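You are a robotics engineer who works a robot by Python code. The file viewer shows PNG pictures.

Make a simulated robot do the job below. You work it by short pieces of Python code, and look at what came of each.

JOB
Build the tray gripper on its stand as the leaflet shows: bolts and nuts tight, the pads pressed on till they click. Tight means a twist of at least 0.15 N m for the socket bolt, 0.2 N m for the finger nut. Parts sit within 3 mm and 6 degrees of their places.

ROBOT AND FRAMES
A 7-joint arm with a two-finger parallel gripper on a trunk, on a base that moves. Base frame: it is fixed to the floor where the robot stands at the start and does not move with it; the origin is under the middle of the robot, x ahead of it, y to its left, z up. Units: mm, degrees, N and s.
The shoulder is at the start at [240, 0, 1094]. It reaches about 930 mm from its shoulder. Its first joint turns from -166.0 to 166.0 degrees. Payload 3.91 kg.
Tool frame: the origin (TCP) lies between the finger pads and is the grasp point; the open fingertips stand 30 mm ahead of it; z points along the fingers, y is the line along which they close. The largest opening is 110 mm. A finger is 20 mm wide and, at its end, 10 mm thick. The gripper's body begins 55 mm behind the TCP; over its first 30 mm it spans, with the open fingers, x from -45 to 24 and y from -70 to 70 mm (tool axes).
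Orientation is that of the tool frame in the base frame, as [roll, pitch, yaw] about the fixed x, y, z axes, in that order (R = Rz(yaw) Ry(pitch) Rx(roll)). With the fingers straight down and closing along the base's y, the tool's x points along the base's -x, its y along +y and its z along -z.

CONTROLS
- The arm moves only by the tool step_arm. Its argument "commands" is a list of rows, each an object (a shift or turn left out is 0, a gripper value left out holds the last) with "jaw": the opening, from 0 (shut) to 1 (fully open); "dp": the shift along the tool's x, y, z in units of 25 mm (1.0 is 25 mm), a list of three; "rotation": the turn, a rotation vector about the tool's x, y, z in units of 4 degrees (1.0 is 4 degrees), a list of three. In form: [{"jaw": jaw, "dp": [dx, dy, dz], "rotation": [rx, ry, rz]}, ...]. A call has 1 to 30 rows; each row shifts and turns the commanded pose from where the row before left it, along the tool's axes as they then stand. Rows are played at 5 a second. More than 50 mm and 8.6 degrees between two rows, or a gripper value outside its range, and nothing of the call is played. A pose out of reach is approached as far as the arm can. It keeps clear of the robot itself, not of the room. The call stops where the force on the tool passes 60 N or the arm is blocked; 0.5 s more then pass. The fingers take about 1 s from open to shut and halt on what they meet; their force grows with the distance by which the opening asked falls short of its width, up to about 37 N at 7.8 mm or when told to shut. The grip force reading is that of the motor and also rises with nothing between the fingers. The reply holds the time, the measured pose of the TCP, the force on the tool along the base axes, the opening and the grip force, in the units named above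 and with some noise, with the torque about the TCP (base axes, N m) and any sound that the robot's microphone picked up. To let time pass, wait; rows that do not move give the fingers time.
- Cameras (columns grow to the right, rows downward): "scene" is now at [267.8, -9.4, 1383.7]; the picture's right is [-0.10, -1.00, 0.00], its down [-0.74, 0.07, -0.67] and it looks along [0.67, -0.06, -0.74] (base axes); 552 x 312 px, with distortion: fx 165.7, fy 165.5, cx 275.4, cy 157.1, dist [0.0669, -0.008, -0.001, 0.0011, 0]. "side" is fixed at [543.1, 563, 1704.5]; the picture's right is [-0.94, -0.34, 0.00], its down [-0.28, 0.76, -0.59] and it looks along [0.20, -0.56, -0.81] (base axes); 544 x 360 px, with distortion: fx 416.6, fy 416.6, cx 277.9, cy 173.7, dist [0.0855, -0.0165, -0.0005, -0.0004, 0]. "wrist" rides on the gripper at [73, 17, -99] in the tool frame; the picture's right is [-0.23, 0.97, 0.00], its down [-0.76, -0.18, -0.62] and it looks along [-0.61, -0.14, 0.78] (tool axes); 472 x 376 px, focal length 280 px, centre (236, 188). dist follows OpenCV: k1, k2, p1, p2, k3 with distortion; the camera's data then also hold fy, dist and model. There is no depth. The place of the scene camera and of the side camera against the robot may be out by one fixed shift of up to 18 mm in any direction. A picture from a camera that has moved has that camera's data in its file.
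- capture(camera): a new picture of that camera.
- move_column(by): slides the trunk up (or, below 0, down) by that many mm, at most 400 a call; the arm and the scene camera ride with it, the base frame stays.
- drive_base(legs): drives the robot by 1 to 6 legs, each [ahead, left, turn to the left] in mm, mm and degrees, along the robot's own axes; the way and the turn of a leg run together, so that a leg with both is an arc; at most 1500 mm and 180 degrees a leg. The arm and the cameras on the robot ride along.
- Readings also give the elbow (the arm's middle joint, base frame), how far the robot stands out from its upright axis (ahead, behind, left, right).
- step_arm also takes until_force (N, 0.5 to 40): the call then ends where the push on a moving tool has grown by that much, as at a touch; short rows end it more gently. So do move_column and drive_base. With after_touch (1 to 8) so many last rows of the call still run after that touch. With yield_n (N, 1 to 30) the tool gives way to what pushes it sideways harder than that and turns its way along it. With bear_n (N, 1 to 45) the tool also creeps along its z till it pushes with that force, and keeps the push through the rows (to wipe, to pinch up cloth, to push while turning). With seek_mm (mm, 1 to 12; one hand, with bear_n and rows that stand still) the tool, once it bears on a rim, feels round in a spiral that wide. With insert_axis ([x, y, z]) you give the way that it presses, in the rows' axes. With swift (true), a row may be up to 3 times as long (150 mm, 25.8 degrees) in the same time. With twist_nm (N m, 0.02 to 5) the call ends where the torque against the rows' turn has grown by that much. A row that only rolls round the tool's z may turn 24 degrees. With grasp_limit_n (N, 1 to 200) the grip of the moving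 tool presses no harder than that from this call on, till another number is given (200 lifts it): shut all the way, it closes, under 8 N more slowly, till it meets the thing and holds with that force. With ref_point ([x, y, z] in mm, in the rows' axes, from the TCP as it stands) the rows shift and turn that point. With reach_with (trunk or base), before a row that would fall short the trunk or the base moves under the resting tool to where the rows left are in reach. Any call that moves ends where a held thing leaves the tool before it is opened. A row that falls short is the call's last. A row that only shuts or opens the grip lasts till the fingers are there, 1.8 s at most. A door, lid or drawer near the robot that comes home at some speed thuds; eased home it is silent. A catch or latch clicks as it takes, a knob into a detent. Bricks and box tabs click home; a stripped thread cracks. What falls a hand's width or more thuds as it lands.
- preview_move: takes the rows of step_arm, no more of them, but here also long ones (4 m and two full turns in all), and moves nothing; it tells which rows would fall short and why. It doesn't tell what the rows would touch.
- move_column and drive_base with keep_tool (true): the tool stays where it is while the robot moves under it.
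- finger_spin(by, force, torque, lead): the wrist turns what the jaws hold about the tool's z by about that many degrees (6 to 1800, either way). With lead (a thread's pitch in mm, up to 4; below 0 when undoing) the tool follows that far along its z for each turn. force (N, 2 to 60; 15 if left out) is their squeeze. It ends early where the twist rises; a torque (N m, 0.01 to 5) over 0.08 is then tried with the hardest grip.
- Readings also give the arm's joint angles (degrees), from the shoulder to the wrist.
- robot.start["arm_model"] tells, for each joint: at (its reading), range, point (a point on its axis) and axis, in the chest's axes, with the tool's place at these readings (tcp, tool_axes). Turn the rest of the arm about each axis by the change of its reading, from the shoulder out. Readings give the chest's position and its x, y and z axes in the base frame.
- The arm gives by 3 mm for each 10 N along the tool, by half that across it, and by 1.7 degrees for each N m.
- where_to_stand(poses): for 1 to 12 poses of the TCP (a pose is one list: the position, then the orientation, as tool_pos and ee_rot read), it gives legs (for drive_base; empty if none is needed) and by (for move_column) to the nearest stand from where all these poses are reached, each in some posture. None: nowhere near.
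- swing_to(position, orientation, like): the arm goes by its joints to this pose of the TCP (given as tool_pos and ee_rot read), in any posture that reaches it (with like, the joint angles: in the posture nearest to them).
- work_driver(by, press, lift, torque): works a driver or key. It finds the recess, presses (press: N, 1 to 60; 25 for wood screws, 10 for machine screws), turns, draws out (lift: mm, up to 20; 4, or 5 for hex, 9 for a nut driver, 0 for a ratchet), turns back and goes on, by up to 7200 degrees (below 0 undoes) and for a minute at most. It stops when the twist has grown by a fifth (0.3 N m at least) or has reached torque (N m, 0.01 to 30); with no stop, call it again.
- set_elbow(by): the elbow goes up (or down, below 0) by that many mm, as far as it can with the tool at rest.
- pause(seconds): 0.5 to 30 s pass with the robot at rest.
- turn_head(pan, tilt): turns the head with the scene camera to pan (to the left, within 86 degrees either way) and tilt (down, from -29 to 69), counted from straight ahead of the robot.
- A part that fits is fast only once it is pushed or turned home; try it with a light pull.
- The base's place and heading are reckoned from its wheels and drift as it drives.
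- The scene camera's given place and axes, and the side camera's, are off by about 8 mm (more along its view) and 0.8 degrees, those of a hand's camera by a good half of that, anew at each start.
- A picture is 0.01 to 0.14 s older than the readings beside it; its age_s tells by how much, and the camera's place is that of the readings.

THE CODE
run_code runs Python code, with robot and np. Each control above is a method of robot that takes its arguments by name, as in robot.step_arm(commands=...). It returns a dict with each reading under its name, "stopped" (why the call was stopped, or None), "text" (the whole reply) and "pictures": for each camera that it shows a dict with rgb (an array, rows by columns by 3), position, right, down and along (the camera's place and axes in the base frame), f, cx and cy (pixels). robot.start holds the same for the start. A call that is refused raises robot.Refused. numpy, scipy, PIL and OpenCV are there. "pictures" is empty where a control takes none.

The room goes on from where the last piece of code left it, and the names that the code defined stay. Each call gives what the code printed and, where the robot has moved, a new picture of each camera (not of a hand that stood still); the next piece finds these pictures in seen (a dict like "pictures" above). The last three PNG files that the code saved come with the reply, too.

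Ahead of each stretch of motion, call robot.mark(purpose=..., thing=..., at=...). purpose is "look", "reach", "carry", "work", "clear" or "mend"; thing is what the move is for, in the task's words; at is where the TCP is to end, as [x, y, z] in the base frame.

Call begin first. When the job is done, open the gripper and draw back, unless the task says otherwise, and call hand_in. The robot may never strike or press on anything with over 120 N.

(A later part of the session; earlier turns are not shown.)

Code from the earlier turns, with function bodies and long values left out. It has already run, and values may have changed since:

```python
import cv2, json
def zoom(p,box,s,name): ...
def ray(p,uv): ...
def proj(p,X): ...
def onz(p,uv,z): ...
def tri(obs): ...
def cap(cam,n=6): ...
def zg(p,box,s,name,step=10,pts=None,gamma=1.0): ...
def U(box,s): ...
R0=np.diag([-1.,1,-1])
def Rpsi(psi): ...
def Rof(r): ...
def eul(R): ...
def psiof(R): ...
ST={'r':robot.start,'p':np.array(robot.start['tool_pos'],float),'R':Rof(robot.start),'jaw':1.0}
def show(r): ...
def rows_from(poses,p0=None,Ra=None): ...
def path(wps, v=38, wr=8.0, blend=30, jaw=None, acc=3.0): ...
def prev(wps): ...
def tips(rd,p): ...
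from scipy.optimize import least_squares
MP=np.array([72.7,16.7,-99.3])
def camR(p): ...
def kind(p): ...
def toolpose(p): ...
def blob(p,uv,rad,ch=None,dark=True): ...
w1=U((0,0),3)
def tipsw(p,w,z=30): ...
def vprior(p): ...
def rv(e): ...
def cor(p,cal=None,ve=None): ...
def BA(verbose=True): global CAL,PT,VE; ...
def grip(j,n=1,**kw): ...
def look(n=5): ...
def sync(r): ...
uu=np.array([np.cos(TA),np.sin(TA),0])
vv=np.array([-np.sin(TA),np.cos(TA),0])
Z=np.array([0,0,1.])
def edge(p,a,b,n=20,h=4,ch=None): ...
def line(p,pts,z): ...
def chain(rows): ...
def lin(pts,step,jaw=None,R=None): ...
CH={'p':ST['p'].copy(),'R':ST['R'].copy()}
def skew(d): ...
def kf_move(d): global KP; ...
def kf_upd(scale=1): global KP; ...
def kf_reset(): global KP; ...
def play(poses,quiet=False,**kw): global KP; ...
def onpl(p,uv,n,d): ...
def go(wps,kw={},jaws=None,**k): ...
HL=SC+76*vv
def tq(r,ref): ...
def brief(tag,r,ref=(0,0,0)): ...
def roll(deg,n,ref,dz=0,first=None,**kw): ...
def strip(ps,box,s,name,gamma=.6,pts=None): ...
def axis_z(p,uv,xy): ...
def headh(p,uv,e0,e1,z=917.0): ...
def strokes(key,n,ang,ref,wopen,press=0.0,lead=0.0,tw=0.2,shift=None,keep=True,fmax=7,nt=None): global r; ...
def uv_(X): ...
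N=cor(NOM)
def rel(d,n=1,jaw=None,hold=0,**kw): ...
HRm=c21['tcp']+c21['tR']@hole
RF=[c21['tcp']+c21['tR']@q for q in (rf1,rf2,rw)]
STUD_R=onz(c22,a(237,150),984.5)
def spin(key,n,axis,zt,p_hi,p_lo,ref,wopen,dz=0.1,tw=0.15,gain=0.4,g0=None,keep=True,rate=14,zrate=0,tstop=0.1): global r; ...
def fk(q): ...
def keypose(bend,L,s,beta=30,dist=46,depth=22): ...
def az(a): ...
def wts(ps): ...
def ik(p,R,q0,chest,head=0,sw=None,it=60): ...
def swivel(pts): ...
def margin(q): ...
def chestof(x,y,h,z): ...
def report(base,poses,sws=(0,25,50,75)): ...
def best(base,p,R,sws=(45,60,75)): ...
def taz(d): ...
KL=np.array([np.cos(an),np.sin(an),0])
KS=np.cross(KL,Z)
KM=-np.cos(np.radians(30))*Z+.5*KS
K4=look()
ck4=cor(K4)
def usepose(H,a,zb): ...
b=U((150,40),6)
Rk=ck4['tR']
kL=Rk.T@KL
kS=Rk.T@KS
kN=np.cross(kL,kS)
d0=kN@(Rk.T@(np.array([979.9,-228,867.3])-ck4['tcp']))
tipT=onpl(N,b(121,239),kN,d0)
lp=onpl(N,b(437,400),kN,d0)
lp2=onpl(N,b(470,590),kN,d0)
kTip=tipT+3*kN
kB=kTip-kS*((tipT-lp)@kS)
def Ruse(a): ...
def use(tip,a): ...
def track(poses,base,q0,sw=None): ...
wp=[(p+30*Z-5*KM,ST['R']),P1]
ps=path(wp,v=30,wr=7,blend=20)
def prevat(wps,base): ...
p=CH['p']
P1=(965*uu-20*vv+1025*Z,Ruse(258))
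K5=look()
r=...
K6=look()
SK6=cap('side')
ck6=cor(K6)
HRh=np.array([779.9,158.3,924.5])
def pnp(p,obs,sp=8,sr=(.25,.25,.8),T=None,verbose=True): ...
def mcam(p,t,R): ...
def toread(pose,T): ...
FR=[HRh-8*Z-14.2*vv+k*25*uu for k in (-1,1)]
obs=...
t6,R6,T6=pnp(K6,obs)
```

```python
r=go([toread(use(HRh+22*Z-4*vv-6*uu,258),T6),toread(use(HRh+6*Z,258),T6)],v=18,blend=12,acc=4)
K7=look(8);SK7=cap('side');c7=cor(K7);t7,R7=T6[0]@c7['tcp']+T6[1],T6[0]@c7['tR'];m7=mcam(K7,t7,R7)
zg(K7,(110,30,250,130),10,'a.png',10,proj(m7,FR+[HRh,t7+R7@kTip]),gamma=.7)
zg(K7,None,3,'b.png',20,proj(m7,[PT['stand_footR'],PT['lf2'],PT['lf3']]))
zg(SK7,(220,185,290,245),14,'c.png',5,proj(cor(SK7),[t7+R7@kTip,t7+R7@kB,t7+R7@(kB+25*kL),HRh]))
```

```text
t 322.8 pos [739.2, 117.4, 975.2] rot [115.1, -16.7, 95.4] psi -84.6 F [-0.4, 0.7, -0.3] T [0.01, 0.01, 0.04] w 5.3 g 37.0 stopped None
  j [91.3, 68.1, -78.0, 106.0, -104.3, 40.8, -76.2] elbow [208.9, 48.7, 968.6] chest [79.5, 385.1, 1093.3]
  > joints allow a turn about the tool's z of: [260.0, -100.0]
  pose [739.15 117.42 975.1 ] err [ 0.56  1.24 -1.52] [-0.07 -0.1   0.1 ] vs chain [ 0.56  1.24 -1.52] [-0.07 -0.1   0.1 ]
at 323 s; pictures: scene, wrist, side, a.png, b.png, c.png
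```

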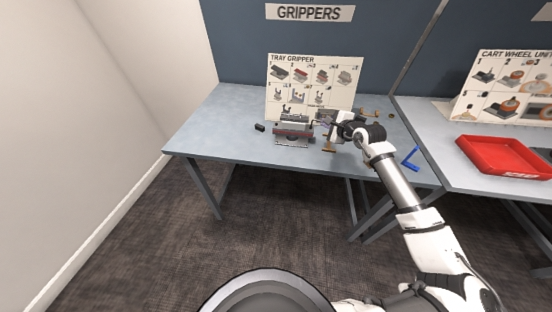

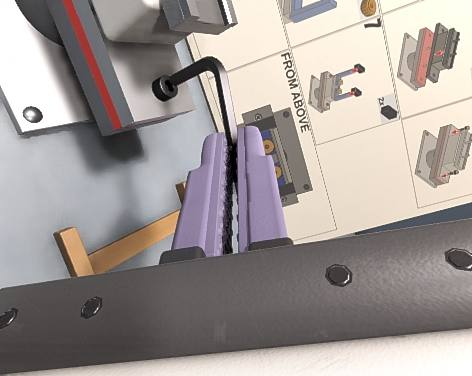

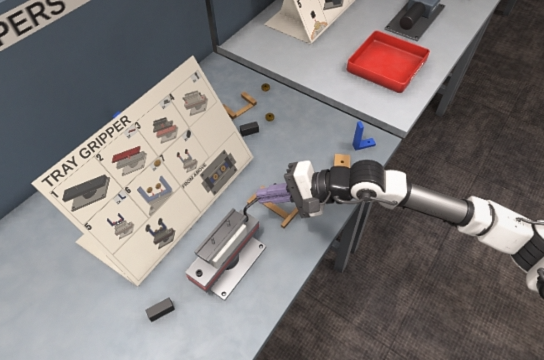

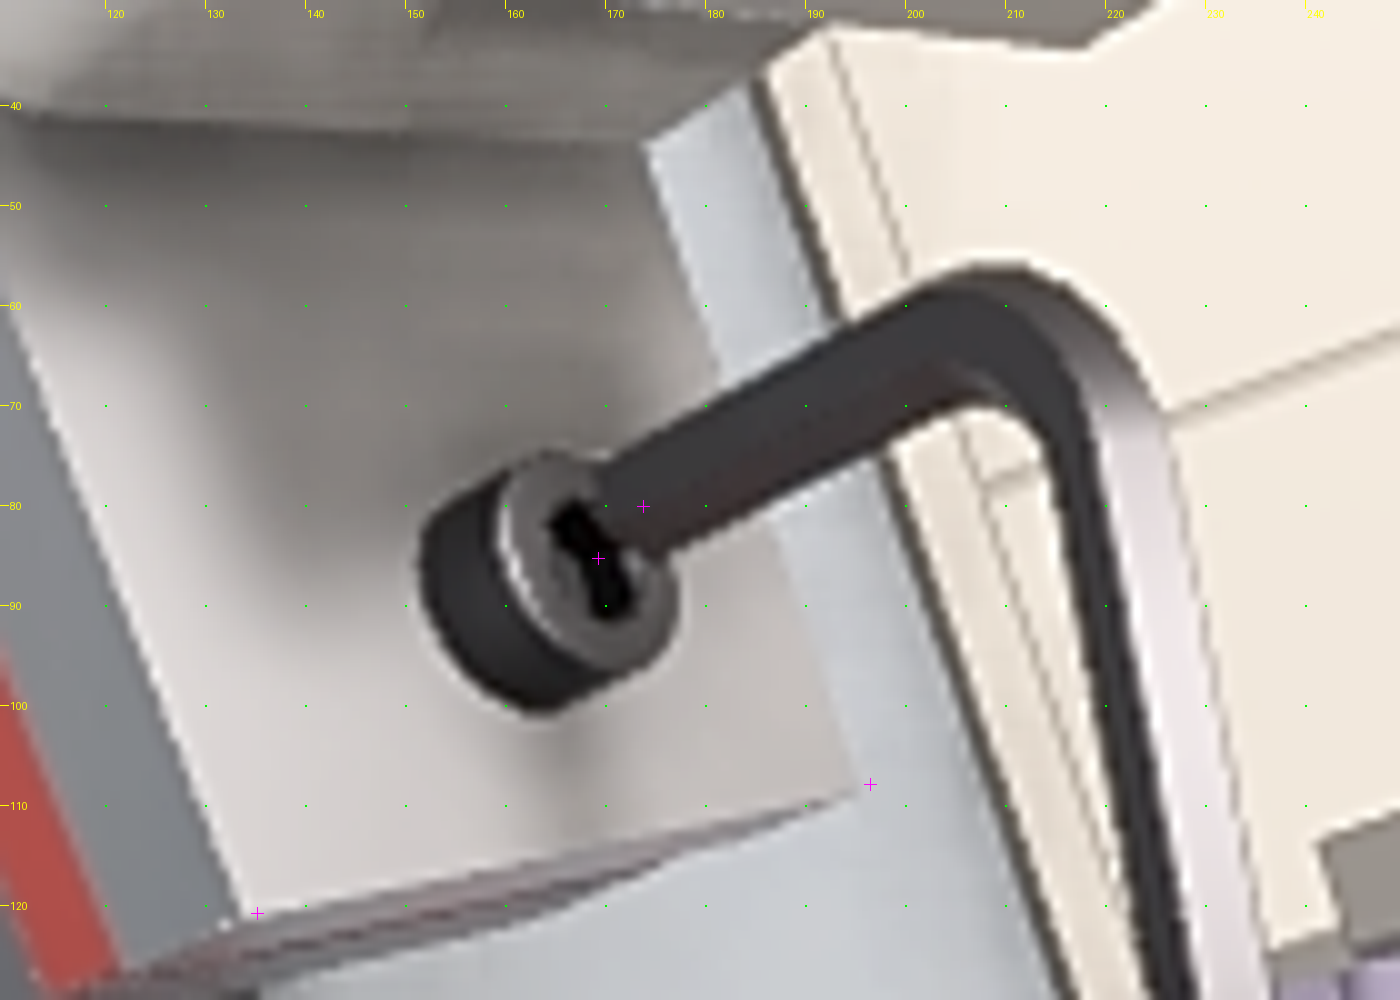

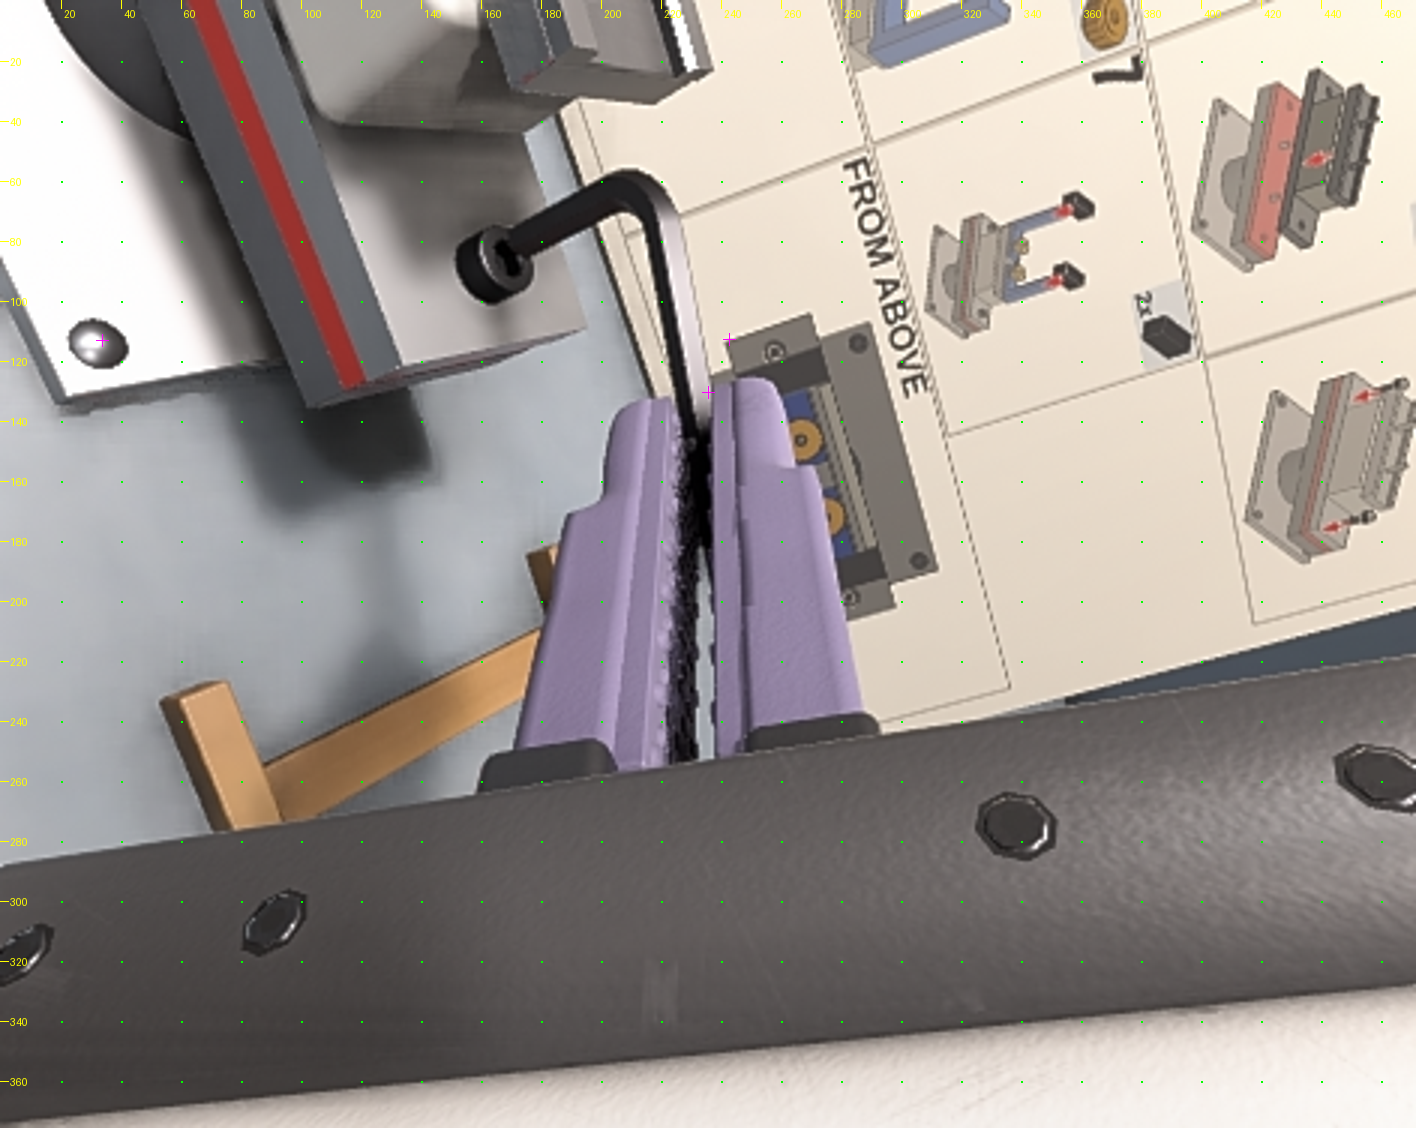

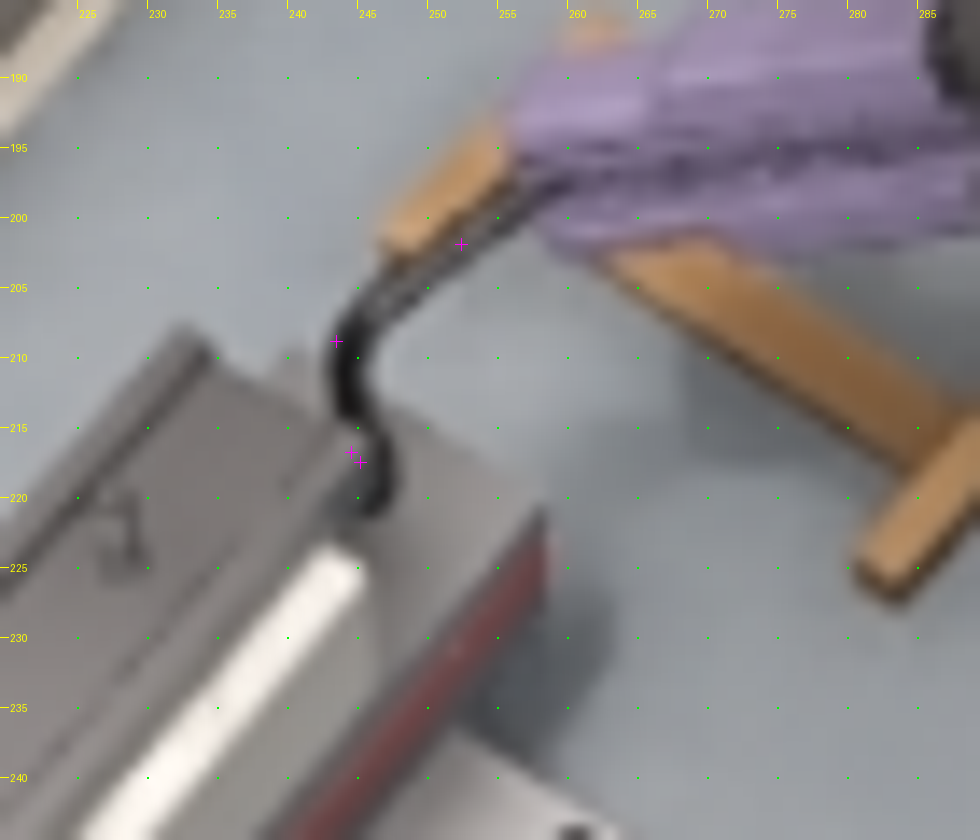

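```python
a=U((110,30),10)
obs=[(FR[0],a(241,919)),(FR[1],a(859,790)),(HRh,a(589,563),.4),(PT['stand_footR'],w1(98,343),1.2),(PT['lf3'],w1(726,341)),(RF[2],w1(714,68),1.5)]
t7,R7,T7=pnp(K7,obs,sp=2,sr=(.25,.25,.3),T=T6);m7=mcam(K7,t7,R7)
print('tip - head',uv_(t7+R7@kTip-onz(m7,a(589,563),924.5)),'tilt',uv_(R7@kS),'L az',taz(R7@kL)%360,'cam',uv_(m7['position']-HRh))
hexv=[kTip+3.46*(np.cos(t)*kL+np.sin(t)*kN) for t in np.radians(np.arange(0,360,60))]
zg(K7,(145,50,225,110),16,'a.png',5,np.r_[proj(N,hexv),proj(N,np.array(hexv)[[0,3]]-22*kS)],gamma=.5)
zg(K6,(145,50,225,110),16,'b.png',5,np.r_[proj(N,hexv),proj(N,np.array(hexv)[[0,3]]-22*kS)],gamma=.5)
```

```text
pnp [ 0.84 -0.13 -0.11  0.04 -0.12 -0.01] res [[0.3, 0.0], [0.2, -0.1], [-0.2, -0.1], [-0.3, -0.3], [0.4, -0.2], [-0.2, 2.6]]
tip - head [1.04 1.55 4.52] tilt [ 0.  0. -1.] L az 258.0916304512729 cam [-120.96  -31.94  121.13]
at 323 s; pictures: a.png, b.png
```

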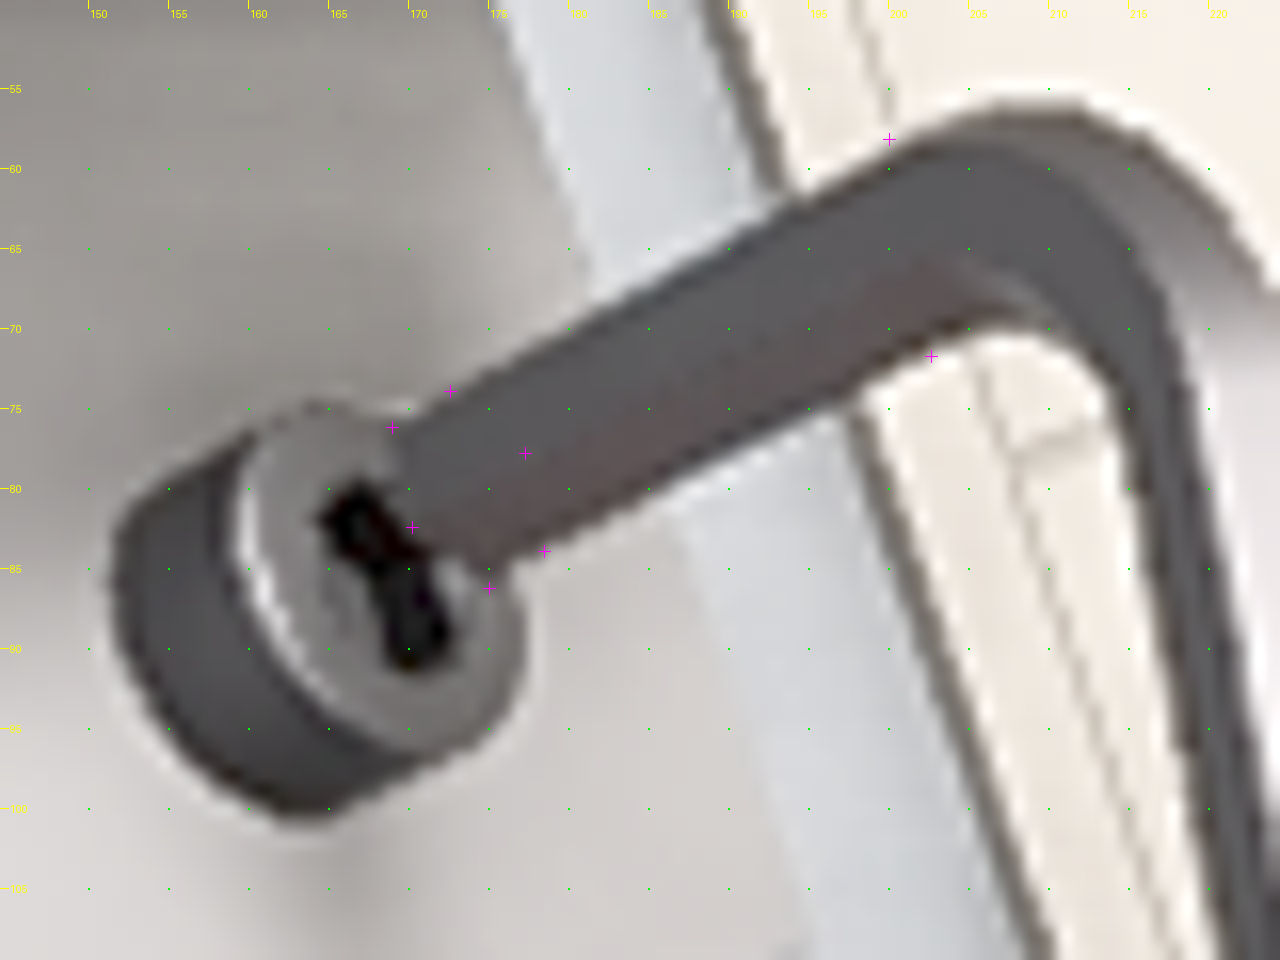

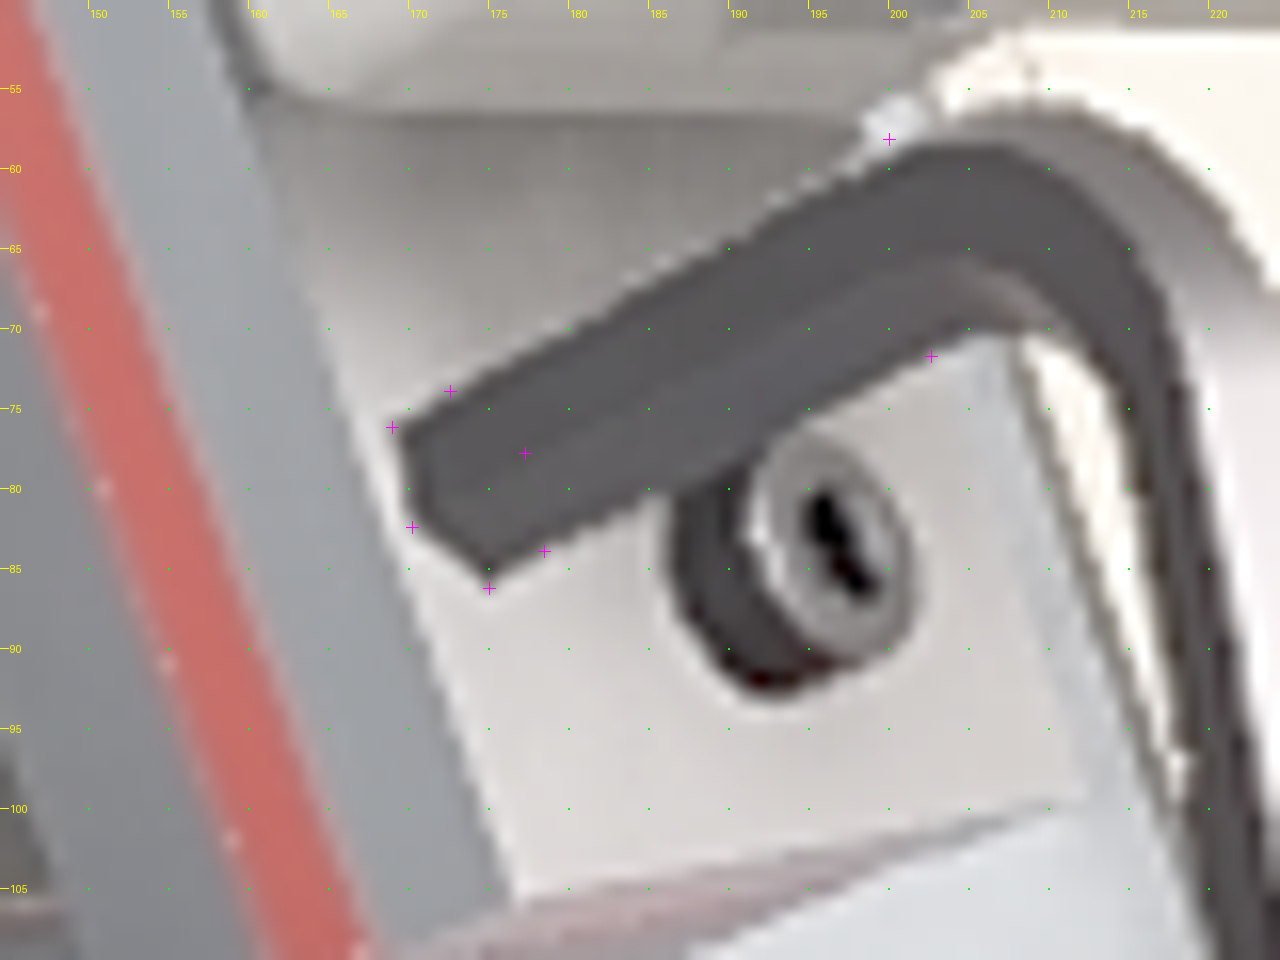

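```python
def track_pts(p0,p1,uvs,guess=None,h=7,sr=5):
    g0=cv2.resize(p0['rgb'],None,fx=4,fy=4,interpolation=cv2.INTER_CUBIC);g1=cv2.resize(p1['rgb'],None,fx=4,fy=4,interpolation=cv2.INTER_CUBIC);out=[]
    for i,uv in enumerate(uvs):
        x,y=[int(round((k+.5)*4)) for k in uv];gx,gy=(x,y) if guess is None else [int(round((k+.5)*4)) for k in guess[i]]
        T=g0[y-4*h:y+4*h,x-4*h:x+4*h];m=4*(h+sr);S=g1[gy-m:gy+m,gx-m:gx+m]
        c=cv2.matchTemplate(S,T,cv2.TM_CCOEFF_NORMED);_,mx,_,l=cv2.minMaxLoc(c)
        out.append((uv[0]+(gx-x+l[0]-4*sr)/4,uv[1]+(gy-y+l[1]-4*sr)/4))
    return out
def reloc(pref,mref,feat,T,p=None):
    # feat: list of (uv in reference picture, z)
    p=p or look(6);c=cor(p);X=[onz(mref,uv,z) for uv,z in feat];m=mcam(p,T[0]@c['tcp']+T[1],T[0]@c['tR'])
    uv=track_pts(pref,p,[f[0] for f in feat],proj(m,X))
    t,R,_=pnp(p,[(x,u,.3) for x,u in zip(X,uv)],sp=1.2,sr=(.2,.2,.2),T=T);return p,t,R
FE7=[(a(241,919),916.5),(a(859,790),916.5),(w1(98,343),856),(w1(726,341),878.5),(w1(714,68),967),(w1(519,93),954.5),(w1(160,697),862),(w1(1167,337),990)]
r=rel(-0.9*uu-1.5*vv-2*Z,2)
K8,t8,R8=reloc(K7,m7,FE7[:7],T7);HRk=onz(m7,a(589,563),924.5)
print('tip - head',uv_(t8+R8@kTip-HRk))
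zg(K8,(145,50,225,110),16,'a.png',5,proj(N,[kTip,kTip+2.5*kS]),gamma=.5)
```

```text
rel t 323.5 [736.7, 117.1, 973.5] psi -84.7 F [0.5, -0.1, -0.8] T [-0.01, 0.01, -0.03] Tax -0.03 w 5.3 g 36.6  []
  cam [737.74 116.98 975.22] chain [737.64 115.62 973.87]
pnp [-0.1  -0.87 -0.35 -0.02  0.01 -0.02] res [[-0.2, -0.2], [0.4, -0.2], [-0.0, 0.1], [0.0, -0.0], [-0.2, -0.0], [0.2, 0.2], [-0.1, 0.0]]
tip - head [-0.6  -0.15  3.43]
at 323 s; pictures: scene, wrist, side, a.png
```

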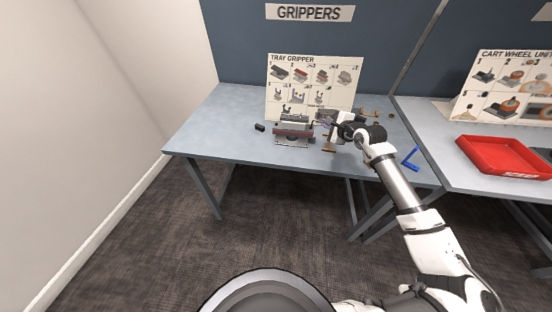

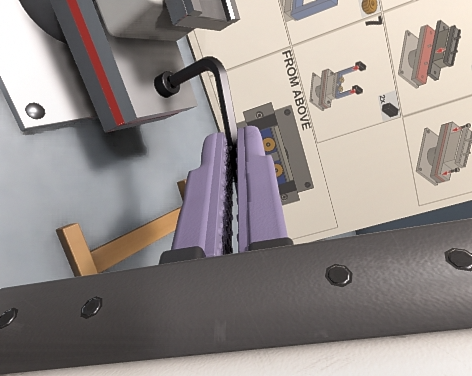

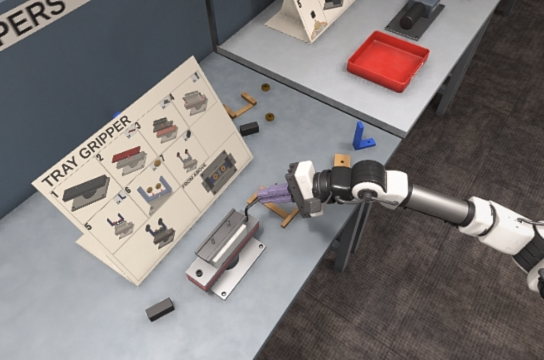

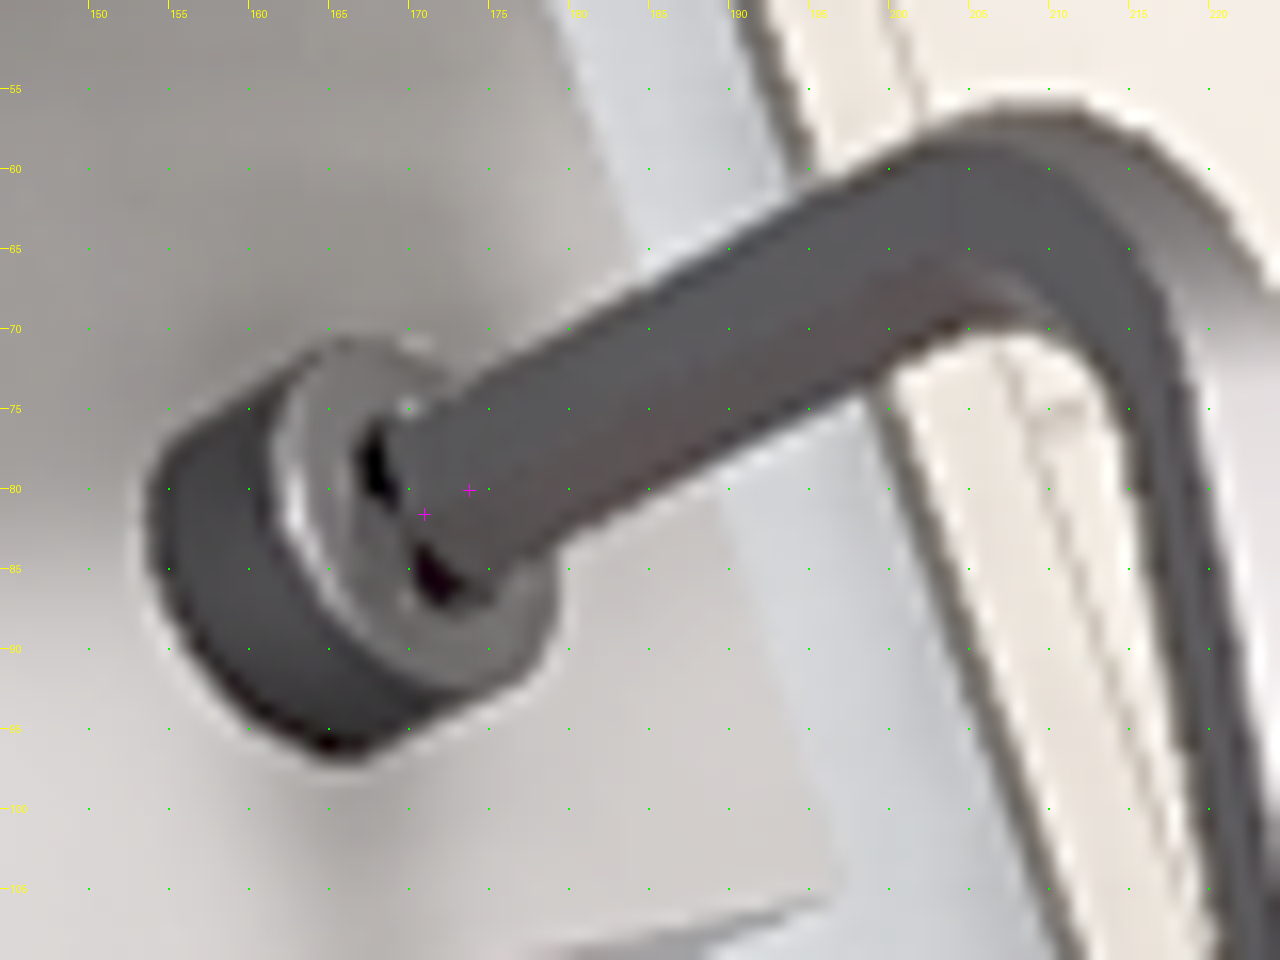

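```python
robot.mark(purpose='work',thing='socket bolt',at=(ST['p']-7*Z).tolist())
p=ST['p']+0.4*uu+0.2*vv
r=play(lin([p-1.6*Z,p-8.5*Z],0.7),until_force=2.5)
K9,t9,R9=reloc(K7,m7,FE7[:7],T7)
print('tip - head',uv_(t9+R9@kTip-HRk))
zg(K9,(145,50,225,110),16,'a.png',5,np.r_[proj(N,hexv),proj(N,np.array(hexv)[[0,3]]-22*kS)],gamma=.5)
```

```text
t 326.1 pos [737.7, 116.8, 969.1] rot [115.1, -16.8, 95.3] psi -84.7 F [-0.5, 0.6, 0.6] T [0.03, 0.0, -0.01] w 5.3 g 37.3 stopped stopped in row 10: the force on the tool changed by as much as was asked; the commanded pose now lies on the row's line, as far along as the tool got
  j [91.8, 67.5, -78.5, 106.0, -104.3, 40.4, -76.8] elbow [206.8, 46.3, 963.9] chest [79.4, 385.1, 1093.3]
  > joints allow a turn about the tool's z of: [270.0, -100.0]
  > stopped in row 10: the force on the tool changed by as much as was asked; the commanded pose now lies on the row's line, as far along as the tool got
  pose [738.03 116.37 969.06] err [ 0.37 -0.77  3.2 ] [-0.   -0.08 -0.05] vs chain [-0.05  0.65  3.69] [ 0.01 -0.12 -0.07]
pnp [-0.5  -0.27 -0.19 -0.08 -0.02  0.05] res [[0.0, 0.0], [1.6, -0.3], [-0.2, 0.1], [-0.1, 0.0], [0.0, 0.4], [-0.3, -0.1], [0.0, -0.1]]
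tip - head [-0.11 -0.14 -1.68]
at 326 s; pictures: scene, wrist, side, a.png
```

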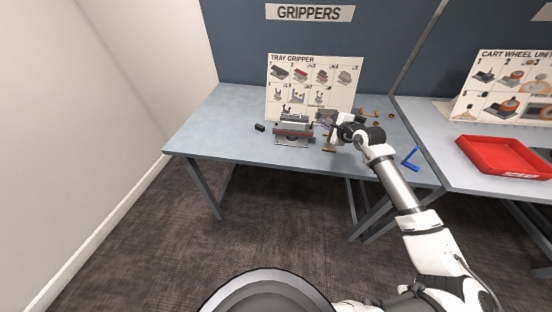

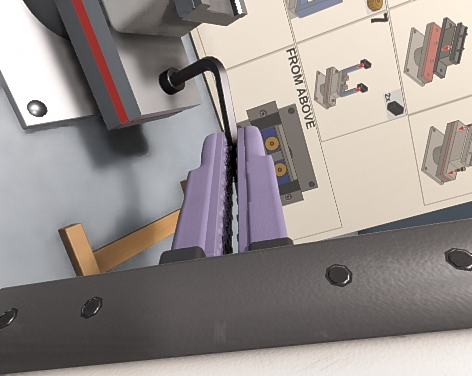

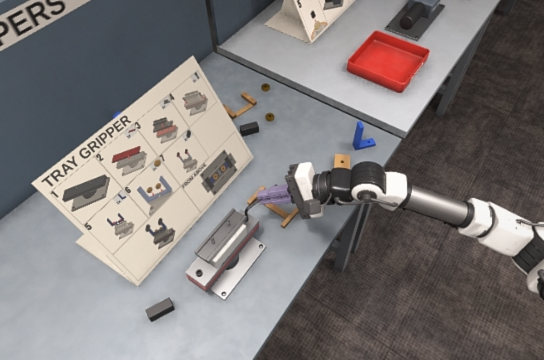

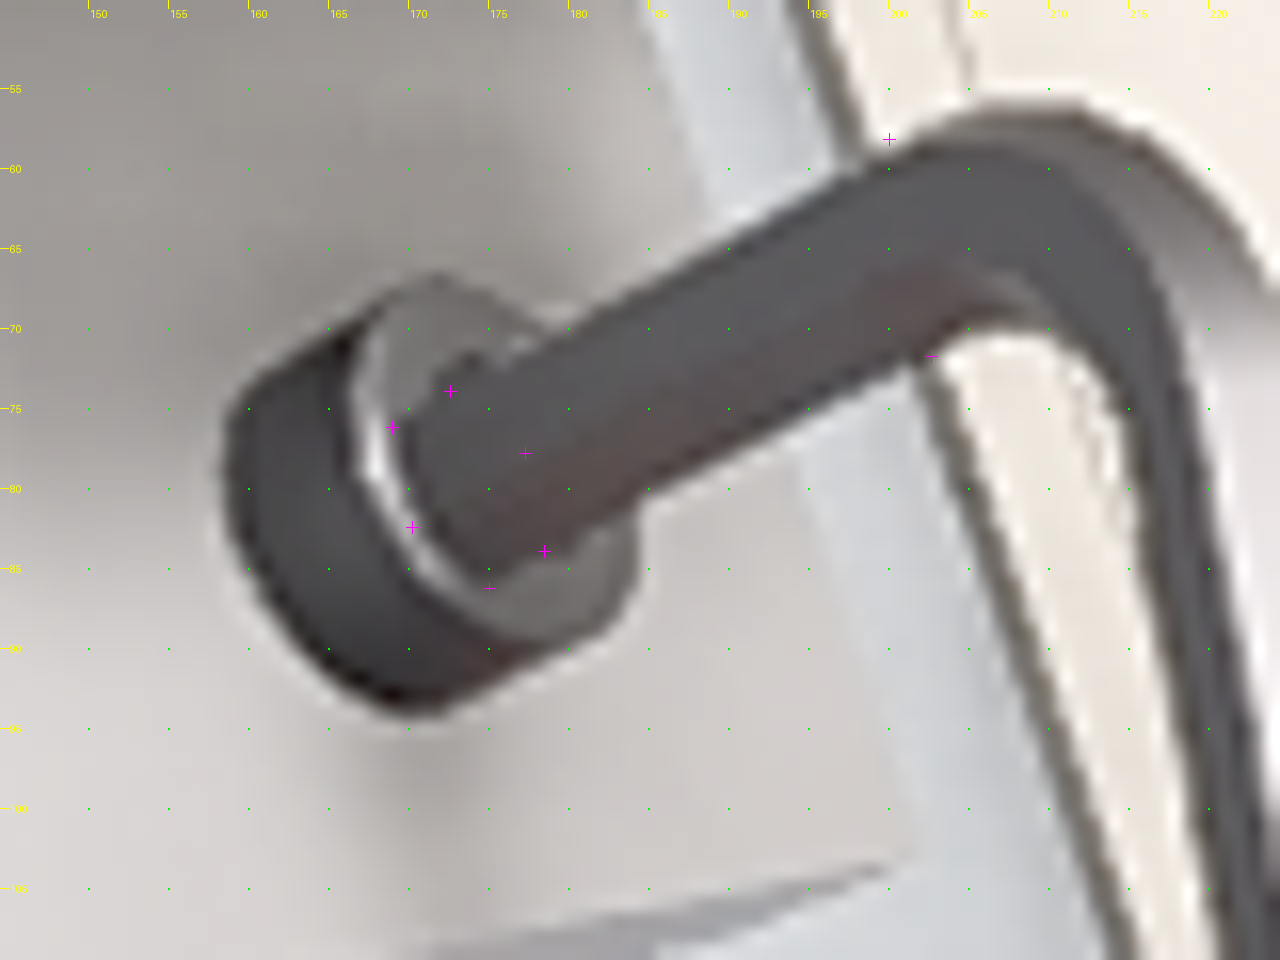

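```python
vr=kTip-N['position'];vr/=np.linalg.norm(vr);kTip0=kTip.copy();kTip=kTip-2.2*vr
e=t9+R9@kTip-HRk;print(uv_(e));e[2]=0
p=ST['p']-e
r=play(lin([p+0.3*Z,p-5*Z],0.7),until_force=2.5)
K10,t10,R10=reloc(K7,m7,FE7[:7],T7)
print('tip - head',uv_(t10+R10@kTip-HRk))
zg(K10,(145,50,225,110),16,'a.png',5,np.r_[proj(N,hexv),proj(N,np.array(hexv)[[0,3]]-22*kS)],gamma=.5)
```

```text
[-1.67 -0.56 -0.19]
t 328.3 pos [739.6, 115.1, 969.4] rot [115.1, -16.8, 95.3] psi -84.7 F [0.9, 0.9, 0.9] T [0.07, -0.07, -0.01] w 5.3 g 37.0 stopped stopped in row 9: the force on the tool changed by as much as was asked; the commanded pose now lies on the row's line, as far along as the tool got
  j [91.5, 67.5, -78.5, 105.7, -104.4, 40.3, -76.8] elbow [206.5, 47.5, 963.9] chest [79.4, 385.1, 1093.3]
  > joints allow a turn about the tool's z of: [270.0, -100.0]
  > stopped in row 9: the force on the tool changed by as much as was asked; the commanded pose now lies on the row's line, as far along as the tool got
  pose [739.38 115.52 969.77] err [-0.4  -0.98  5.71] [-0.01 -0.04  0.01] vs chain [-0.4  -0.98  5.71] [-0.01 -0.04  0.01]
pnp [ 0.07  0.58 -1.13 -0.04 -0.01 -0.02] res [[-0.1, -0.0], [1.4, -0.4], [-0.1, 0.2], [-0.1, 0.1], [-0.2, 0.1], [0.0, 0.1], [-0.1, -0.1]]
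tip - head [ 0.26 -0.1  -0.38]
at 328 s; pictures: scene, wrist, side, a.png
```

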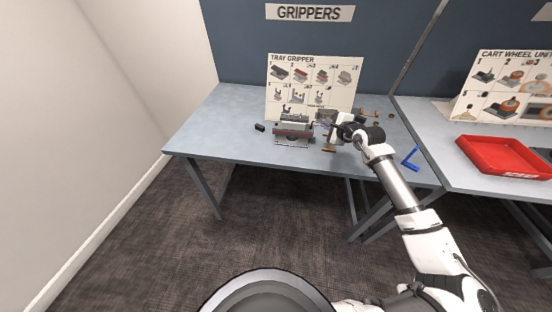

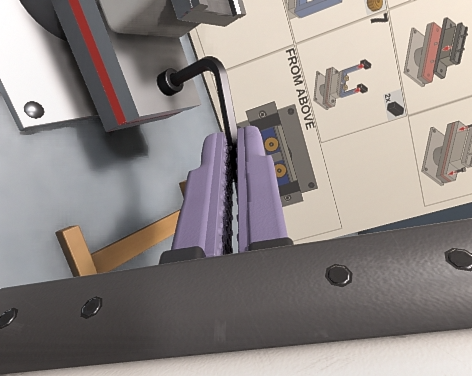

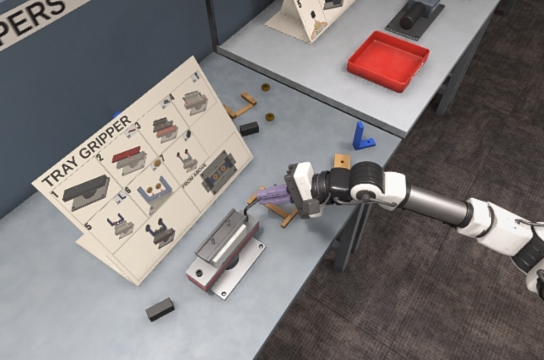

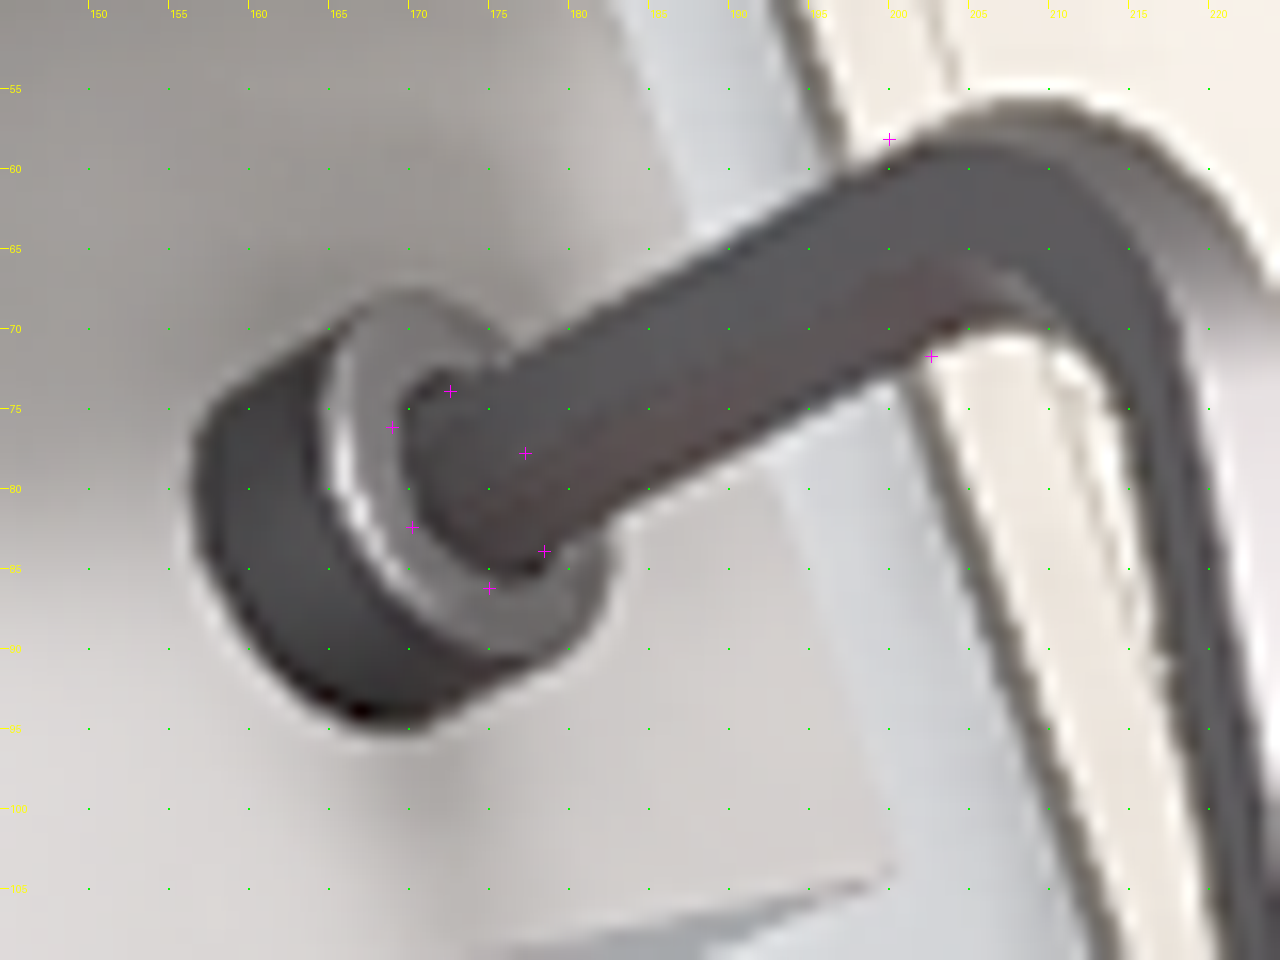

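```python
def kmove(steps,**kw):
    # steps: (world shift, world yaw deg) per row, turning about the key's tip
    p=ST['p'].copy();R=ST['R'].copy();ps=[]
    for d,y in steps:
        tip=p+R@kTip+d;R=rv([0,0,y])@R;p=tip-R@kTip;ps.append((p,R,None))
    r=robot.step_arm(commands=rows_from(ps),**kw);sync(r);brief('k',r,kTip);return r
r=kmove([(0.55*vv-0.4*Z,0)]+[(-0.5*Z,0)]*8,until_force=3.5)
K11,t11,R11=reloc(K7,m7,FE7[:7],T7)
print('tip - head',uv_(t11+R11@kTip-HRk))
zg(K11,(145,50,225,110),16,'a.png',5,np.r_[proj(N,hexv),proj(N,np.array(hexv)[[0,3]]-22*kS)],gamma=.5)
```

```text
k t 330.5 [739.4, 115.9, 964.5] psi -84.6 F [1.0, 0.9, -0.9] T [0.06, -0.05, -0.01] Tax -0.00 w 5.3 g 36.8  []
Traceback (most recent call last):
  File "code75", line 9, in <module>
    K11,t11,R11=reloc(K7,m7,FE7[:7],T7)
                ~~~~~^^^^^^^^^^^^^^^^^^
  File "code72", line 13, in reloc
    uv=track_pts(pref,p,[f[0] for f in feat],proj(m,X))
  File "code72", line 7, in track_pts
    c=cv2.matchTemplate(S,T,cv2.TM_CCOEFF_NORMED);_,mx,_,l=cv2.minMaxLoc(c)
cv2.error: OpenCV(4.12.0) /io/opencv/modules/imgproc/src/templmatch.cpp:1179: error: (-215:Assertion failed) _img.size().height <= _templ.size().height && _img.size().width <= _templ.size().width in function 'matchTemplate'
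at 330 s; pictures: scene, wrist, side
```

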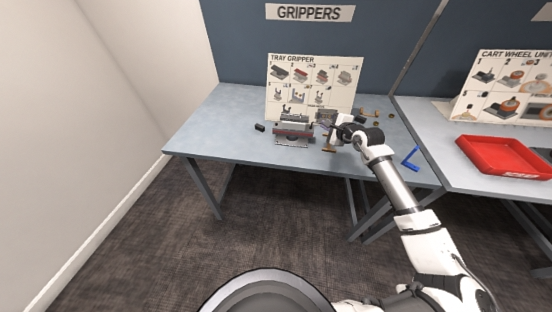

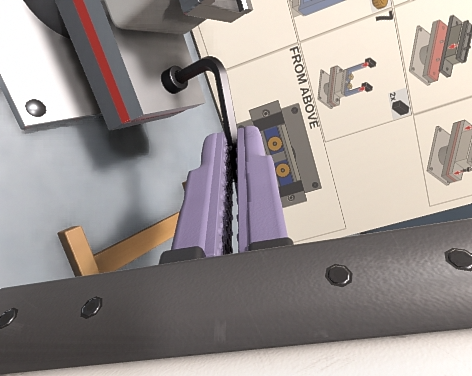

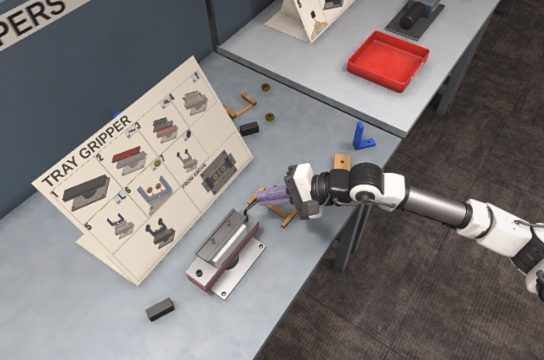

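```python
FE7=[FE7[i] for i in (0,1,2,3,6)]
K11,t11,R11=reloc(K7,m7,FE7,T7)
print('tip - head',uv_(t11+R11@kTip-HRk))
zg(K11,(145,50,225,110),16,'a.png',5,np.r_[proj(N,hexv),proj(N,np.array(hexv)[[0,3]]-22*kS)],gamma=.5)
p=ST['p'];R=ST['R'];tip=p+R@kTip
prev([(tip-rv([0,0,-y])@R@kTip,rv([0,0,-y])@R) for y in (10,20,30,40,50)])
```

```text
pnp [-0.25 -0.05  0.08 -0.06  0.05 -0.1 ] res [[-0.3, 0.1], [1.3, -0.2], [-0.2, 0.2], [-0.2, 0.3], [0.1, -0.2]]
tip - head [ 0.63  0.04 -4.41]
every row is in reach
at 330 s; pictures: scene, wrist, side, a.png
```

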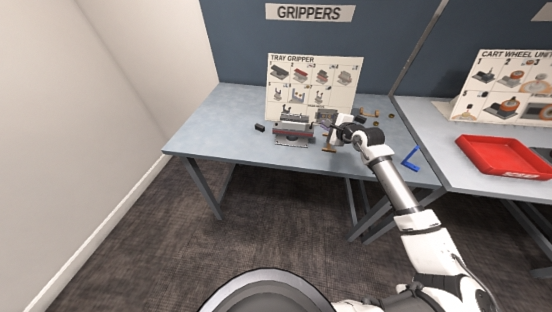

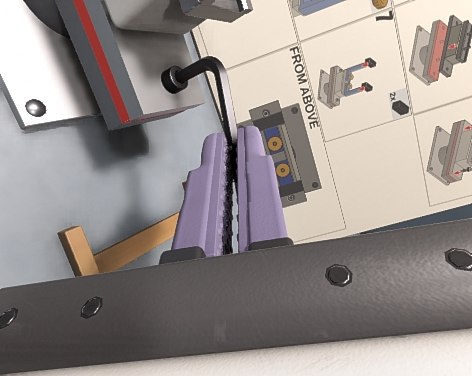

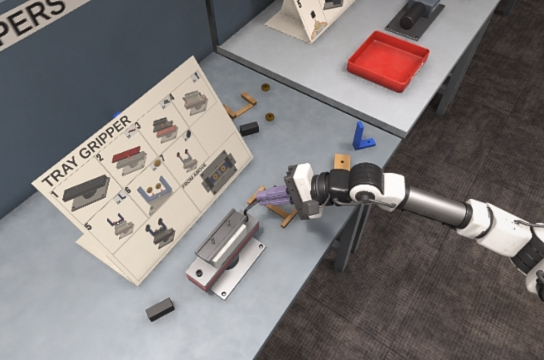

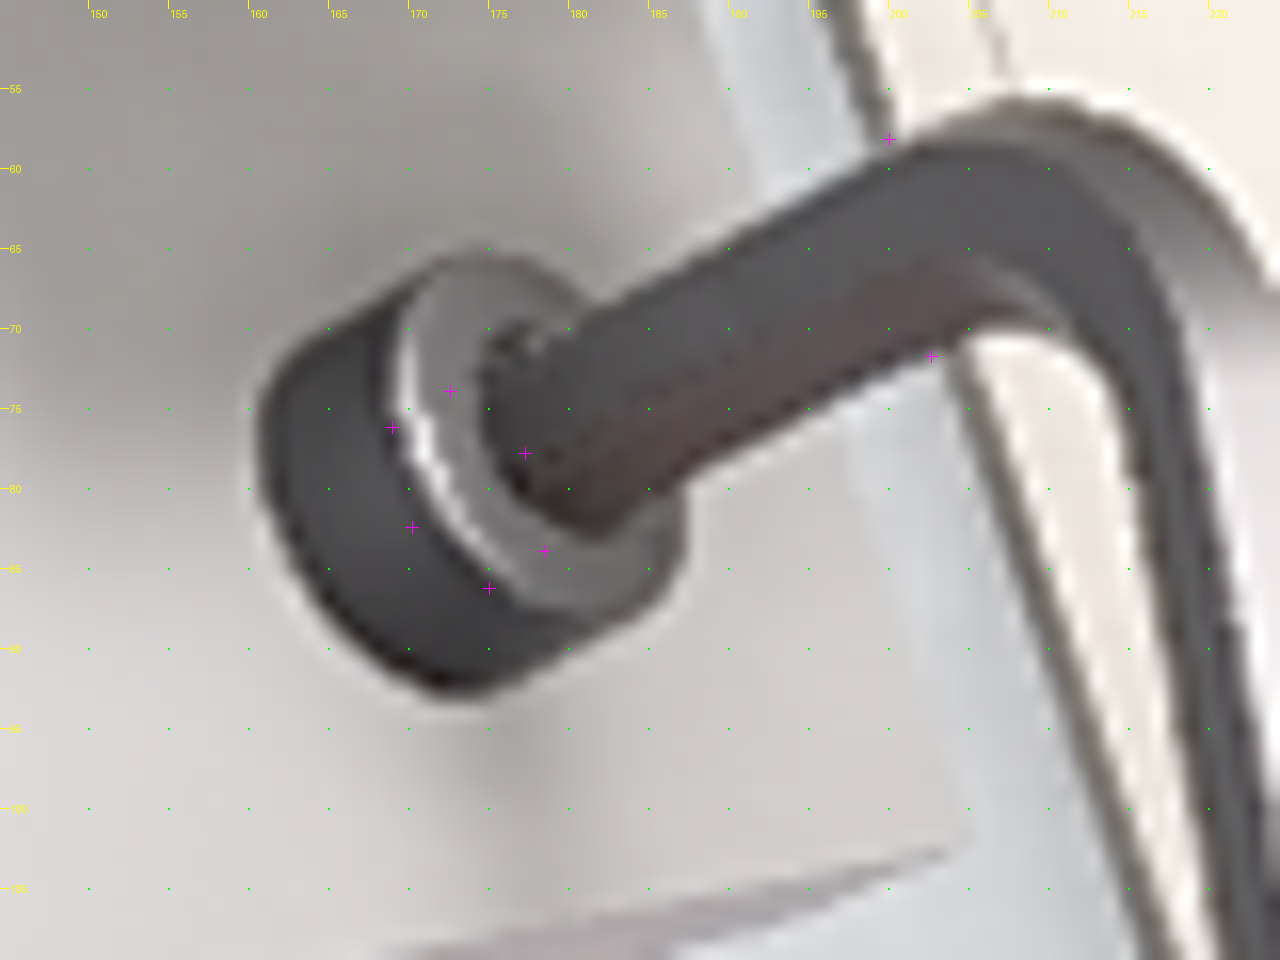

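```python
PS=[]
for k in range(2):
    r=kmove([(0*Z,-2)]*(5 if k==0 else 3));PS.append(look(3))
    if r['stopped'] or tq(r,kTip)>0.26 or np.linalg.norm(r['contact_force'])>9: break
strip([K11]+PS,(150,45,245,140),5,'a.png')
```

```text
k t 331.7 [732.2, 124.1, 964.7] psi -94.6 F [4.8, -1.7, 1.0] T [-0.09, -0.07, 0.03] Tax 0.30 w 5.3 g 37.2  []
at 332 s; pictures: scene, wrist, side, a.png
```

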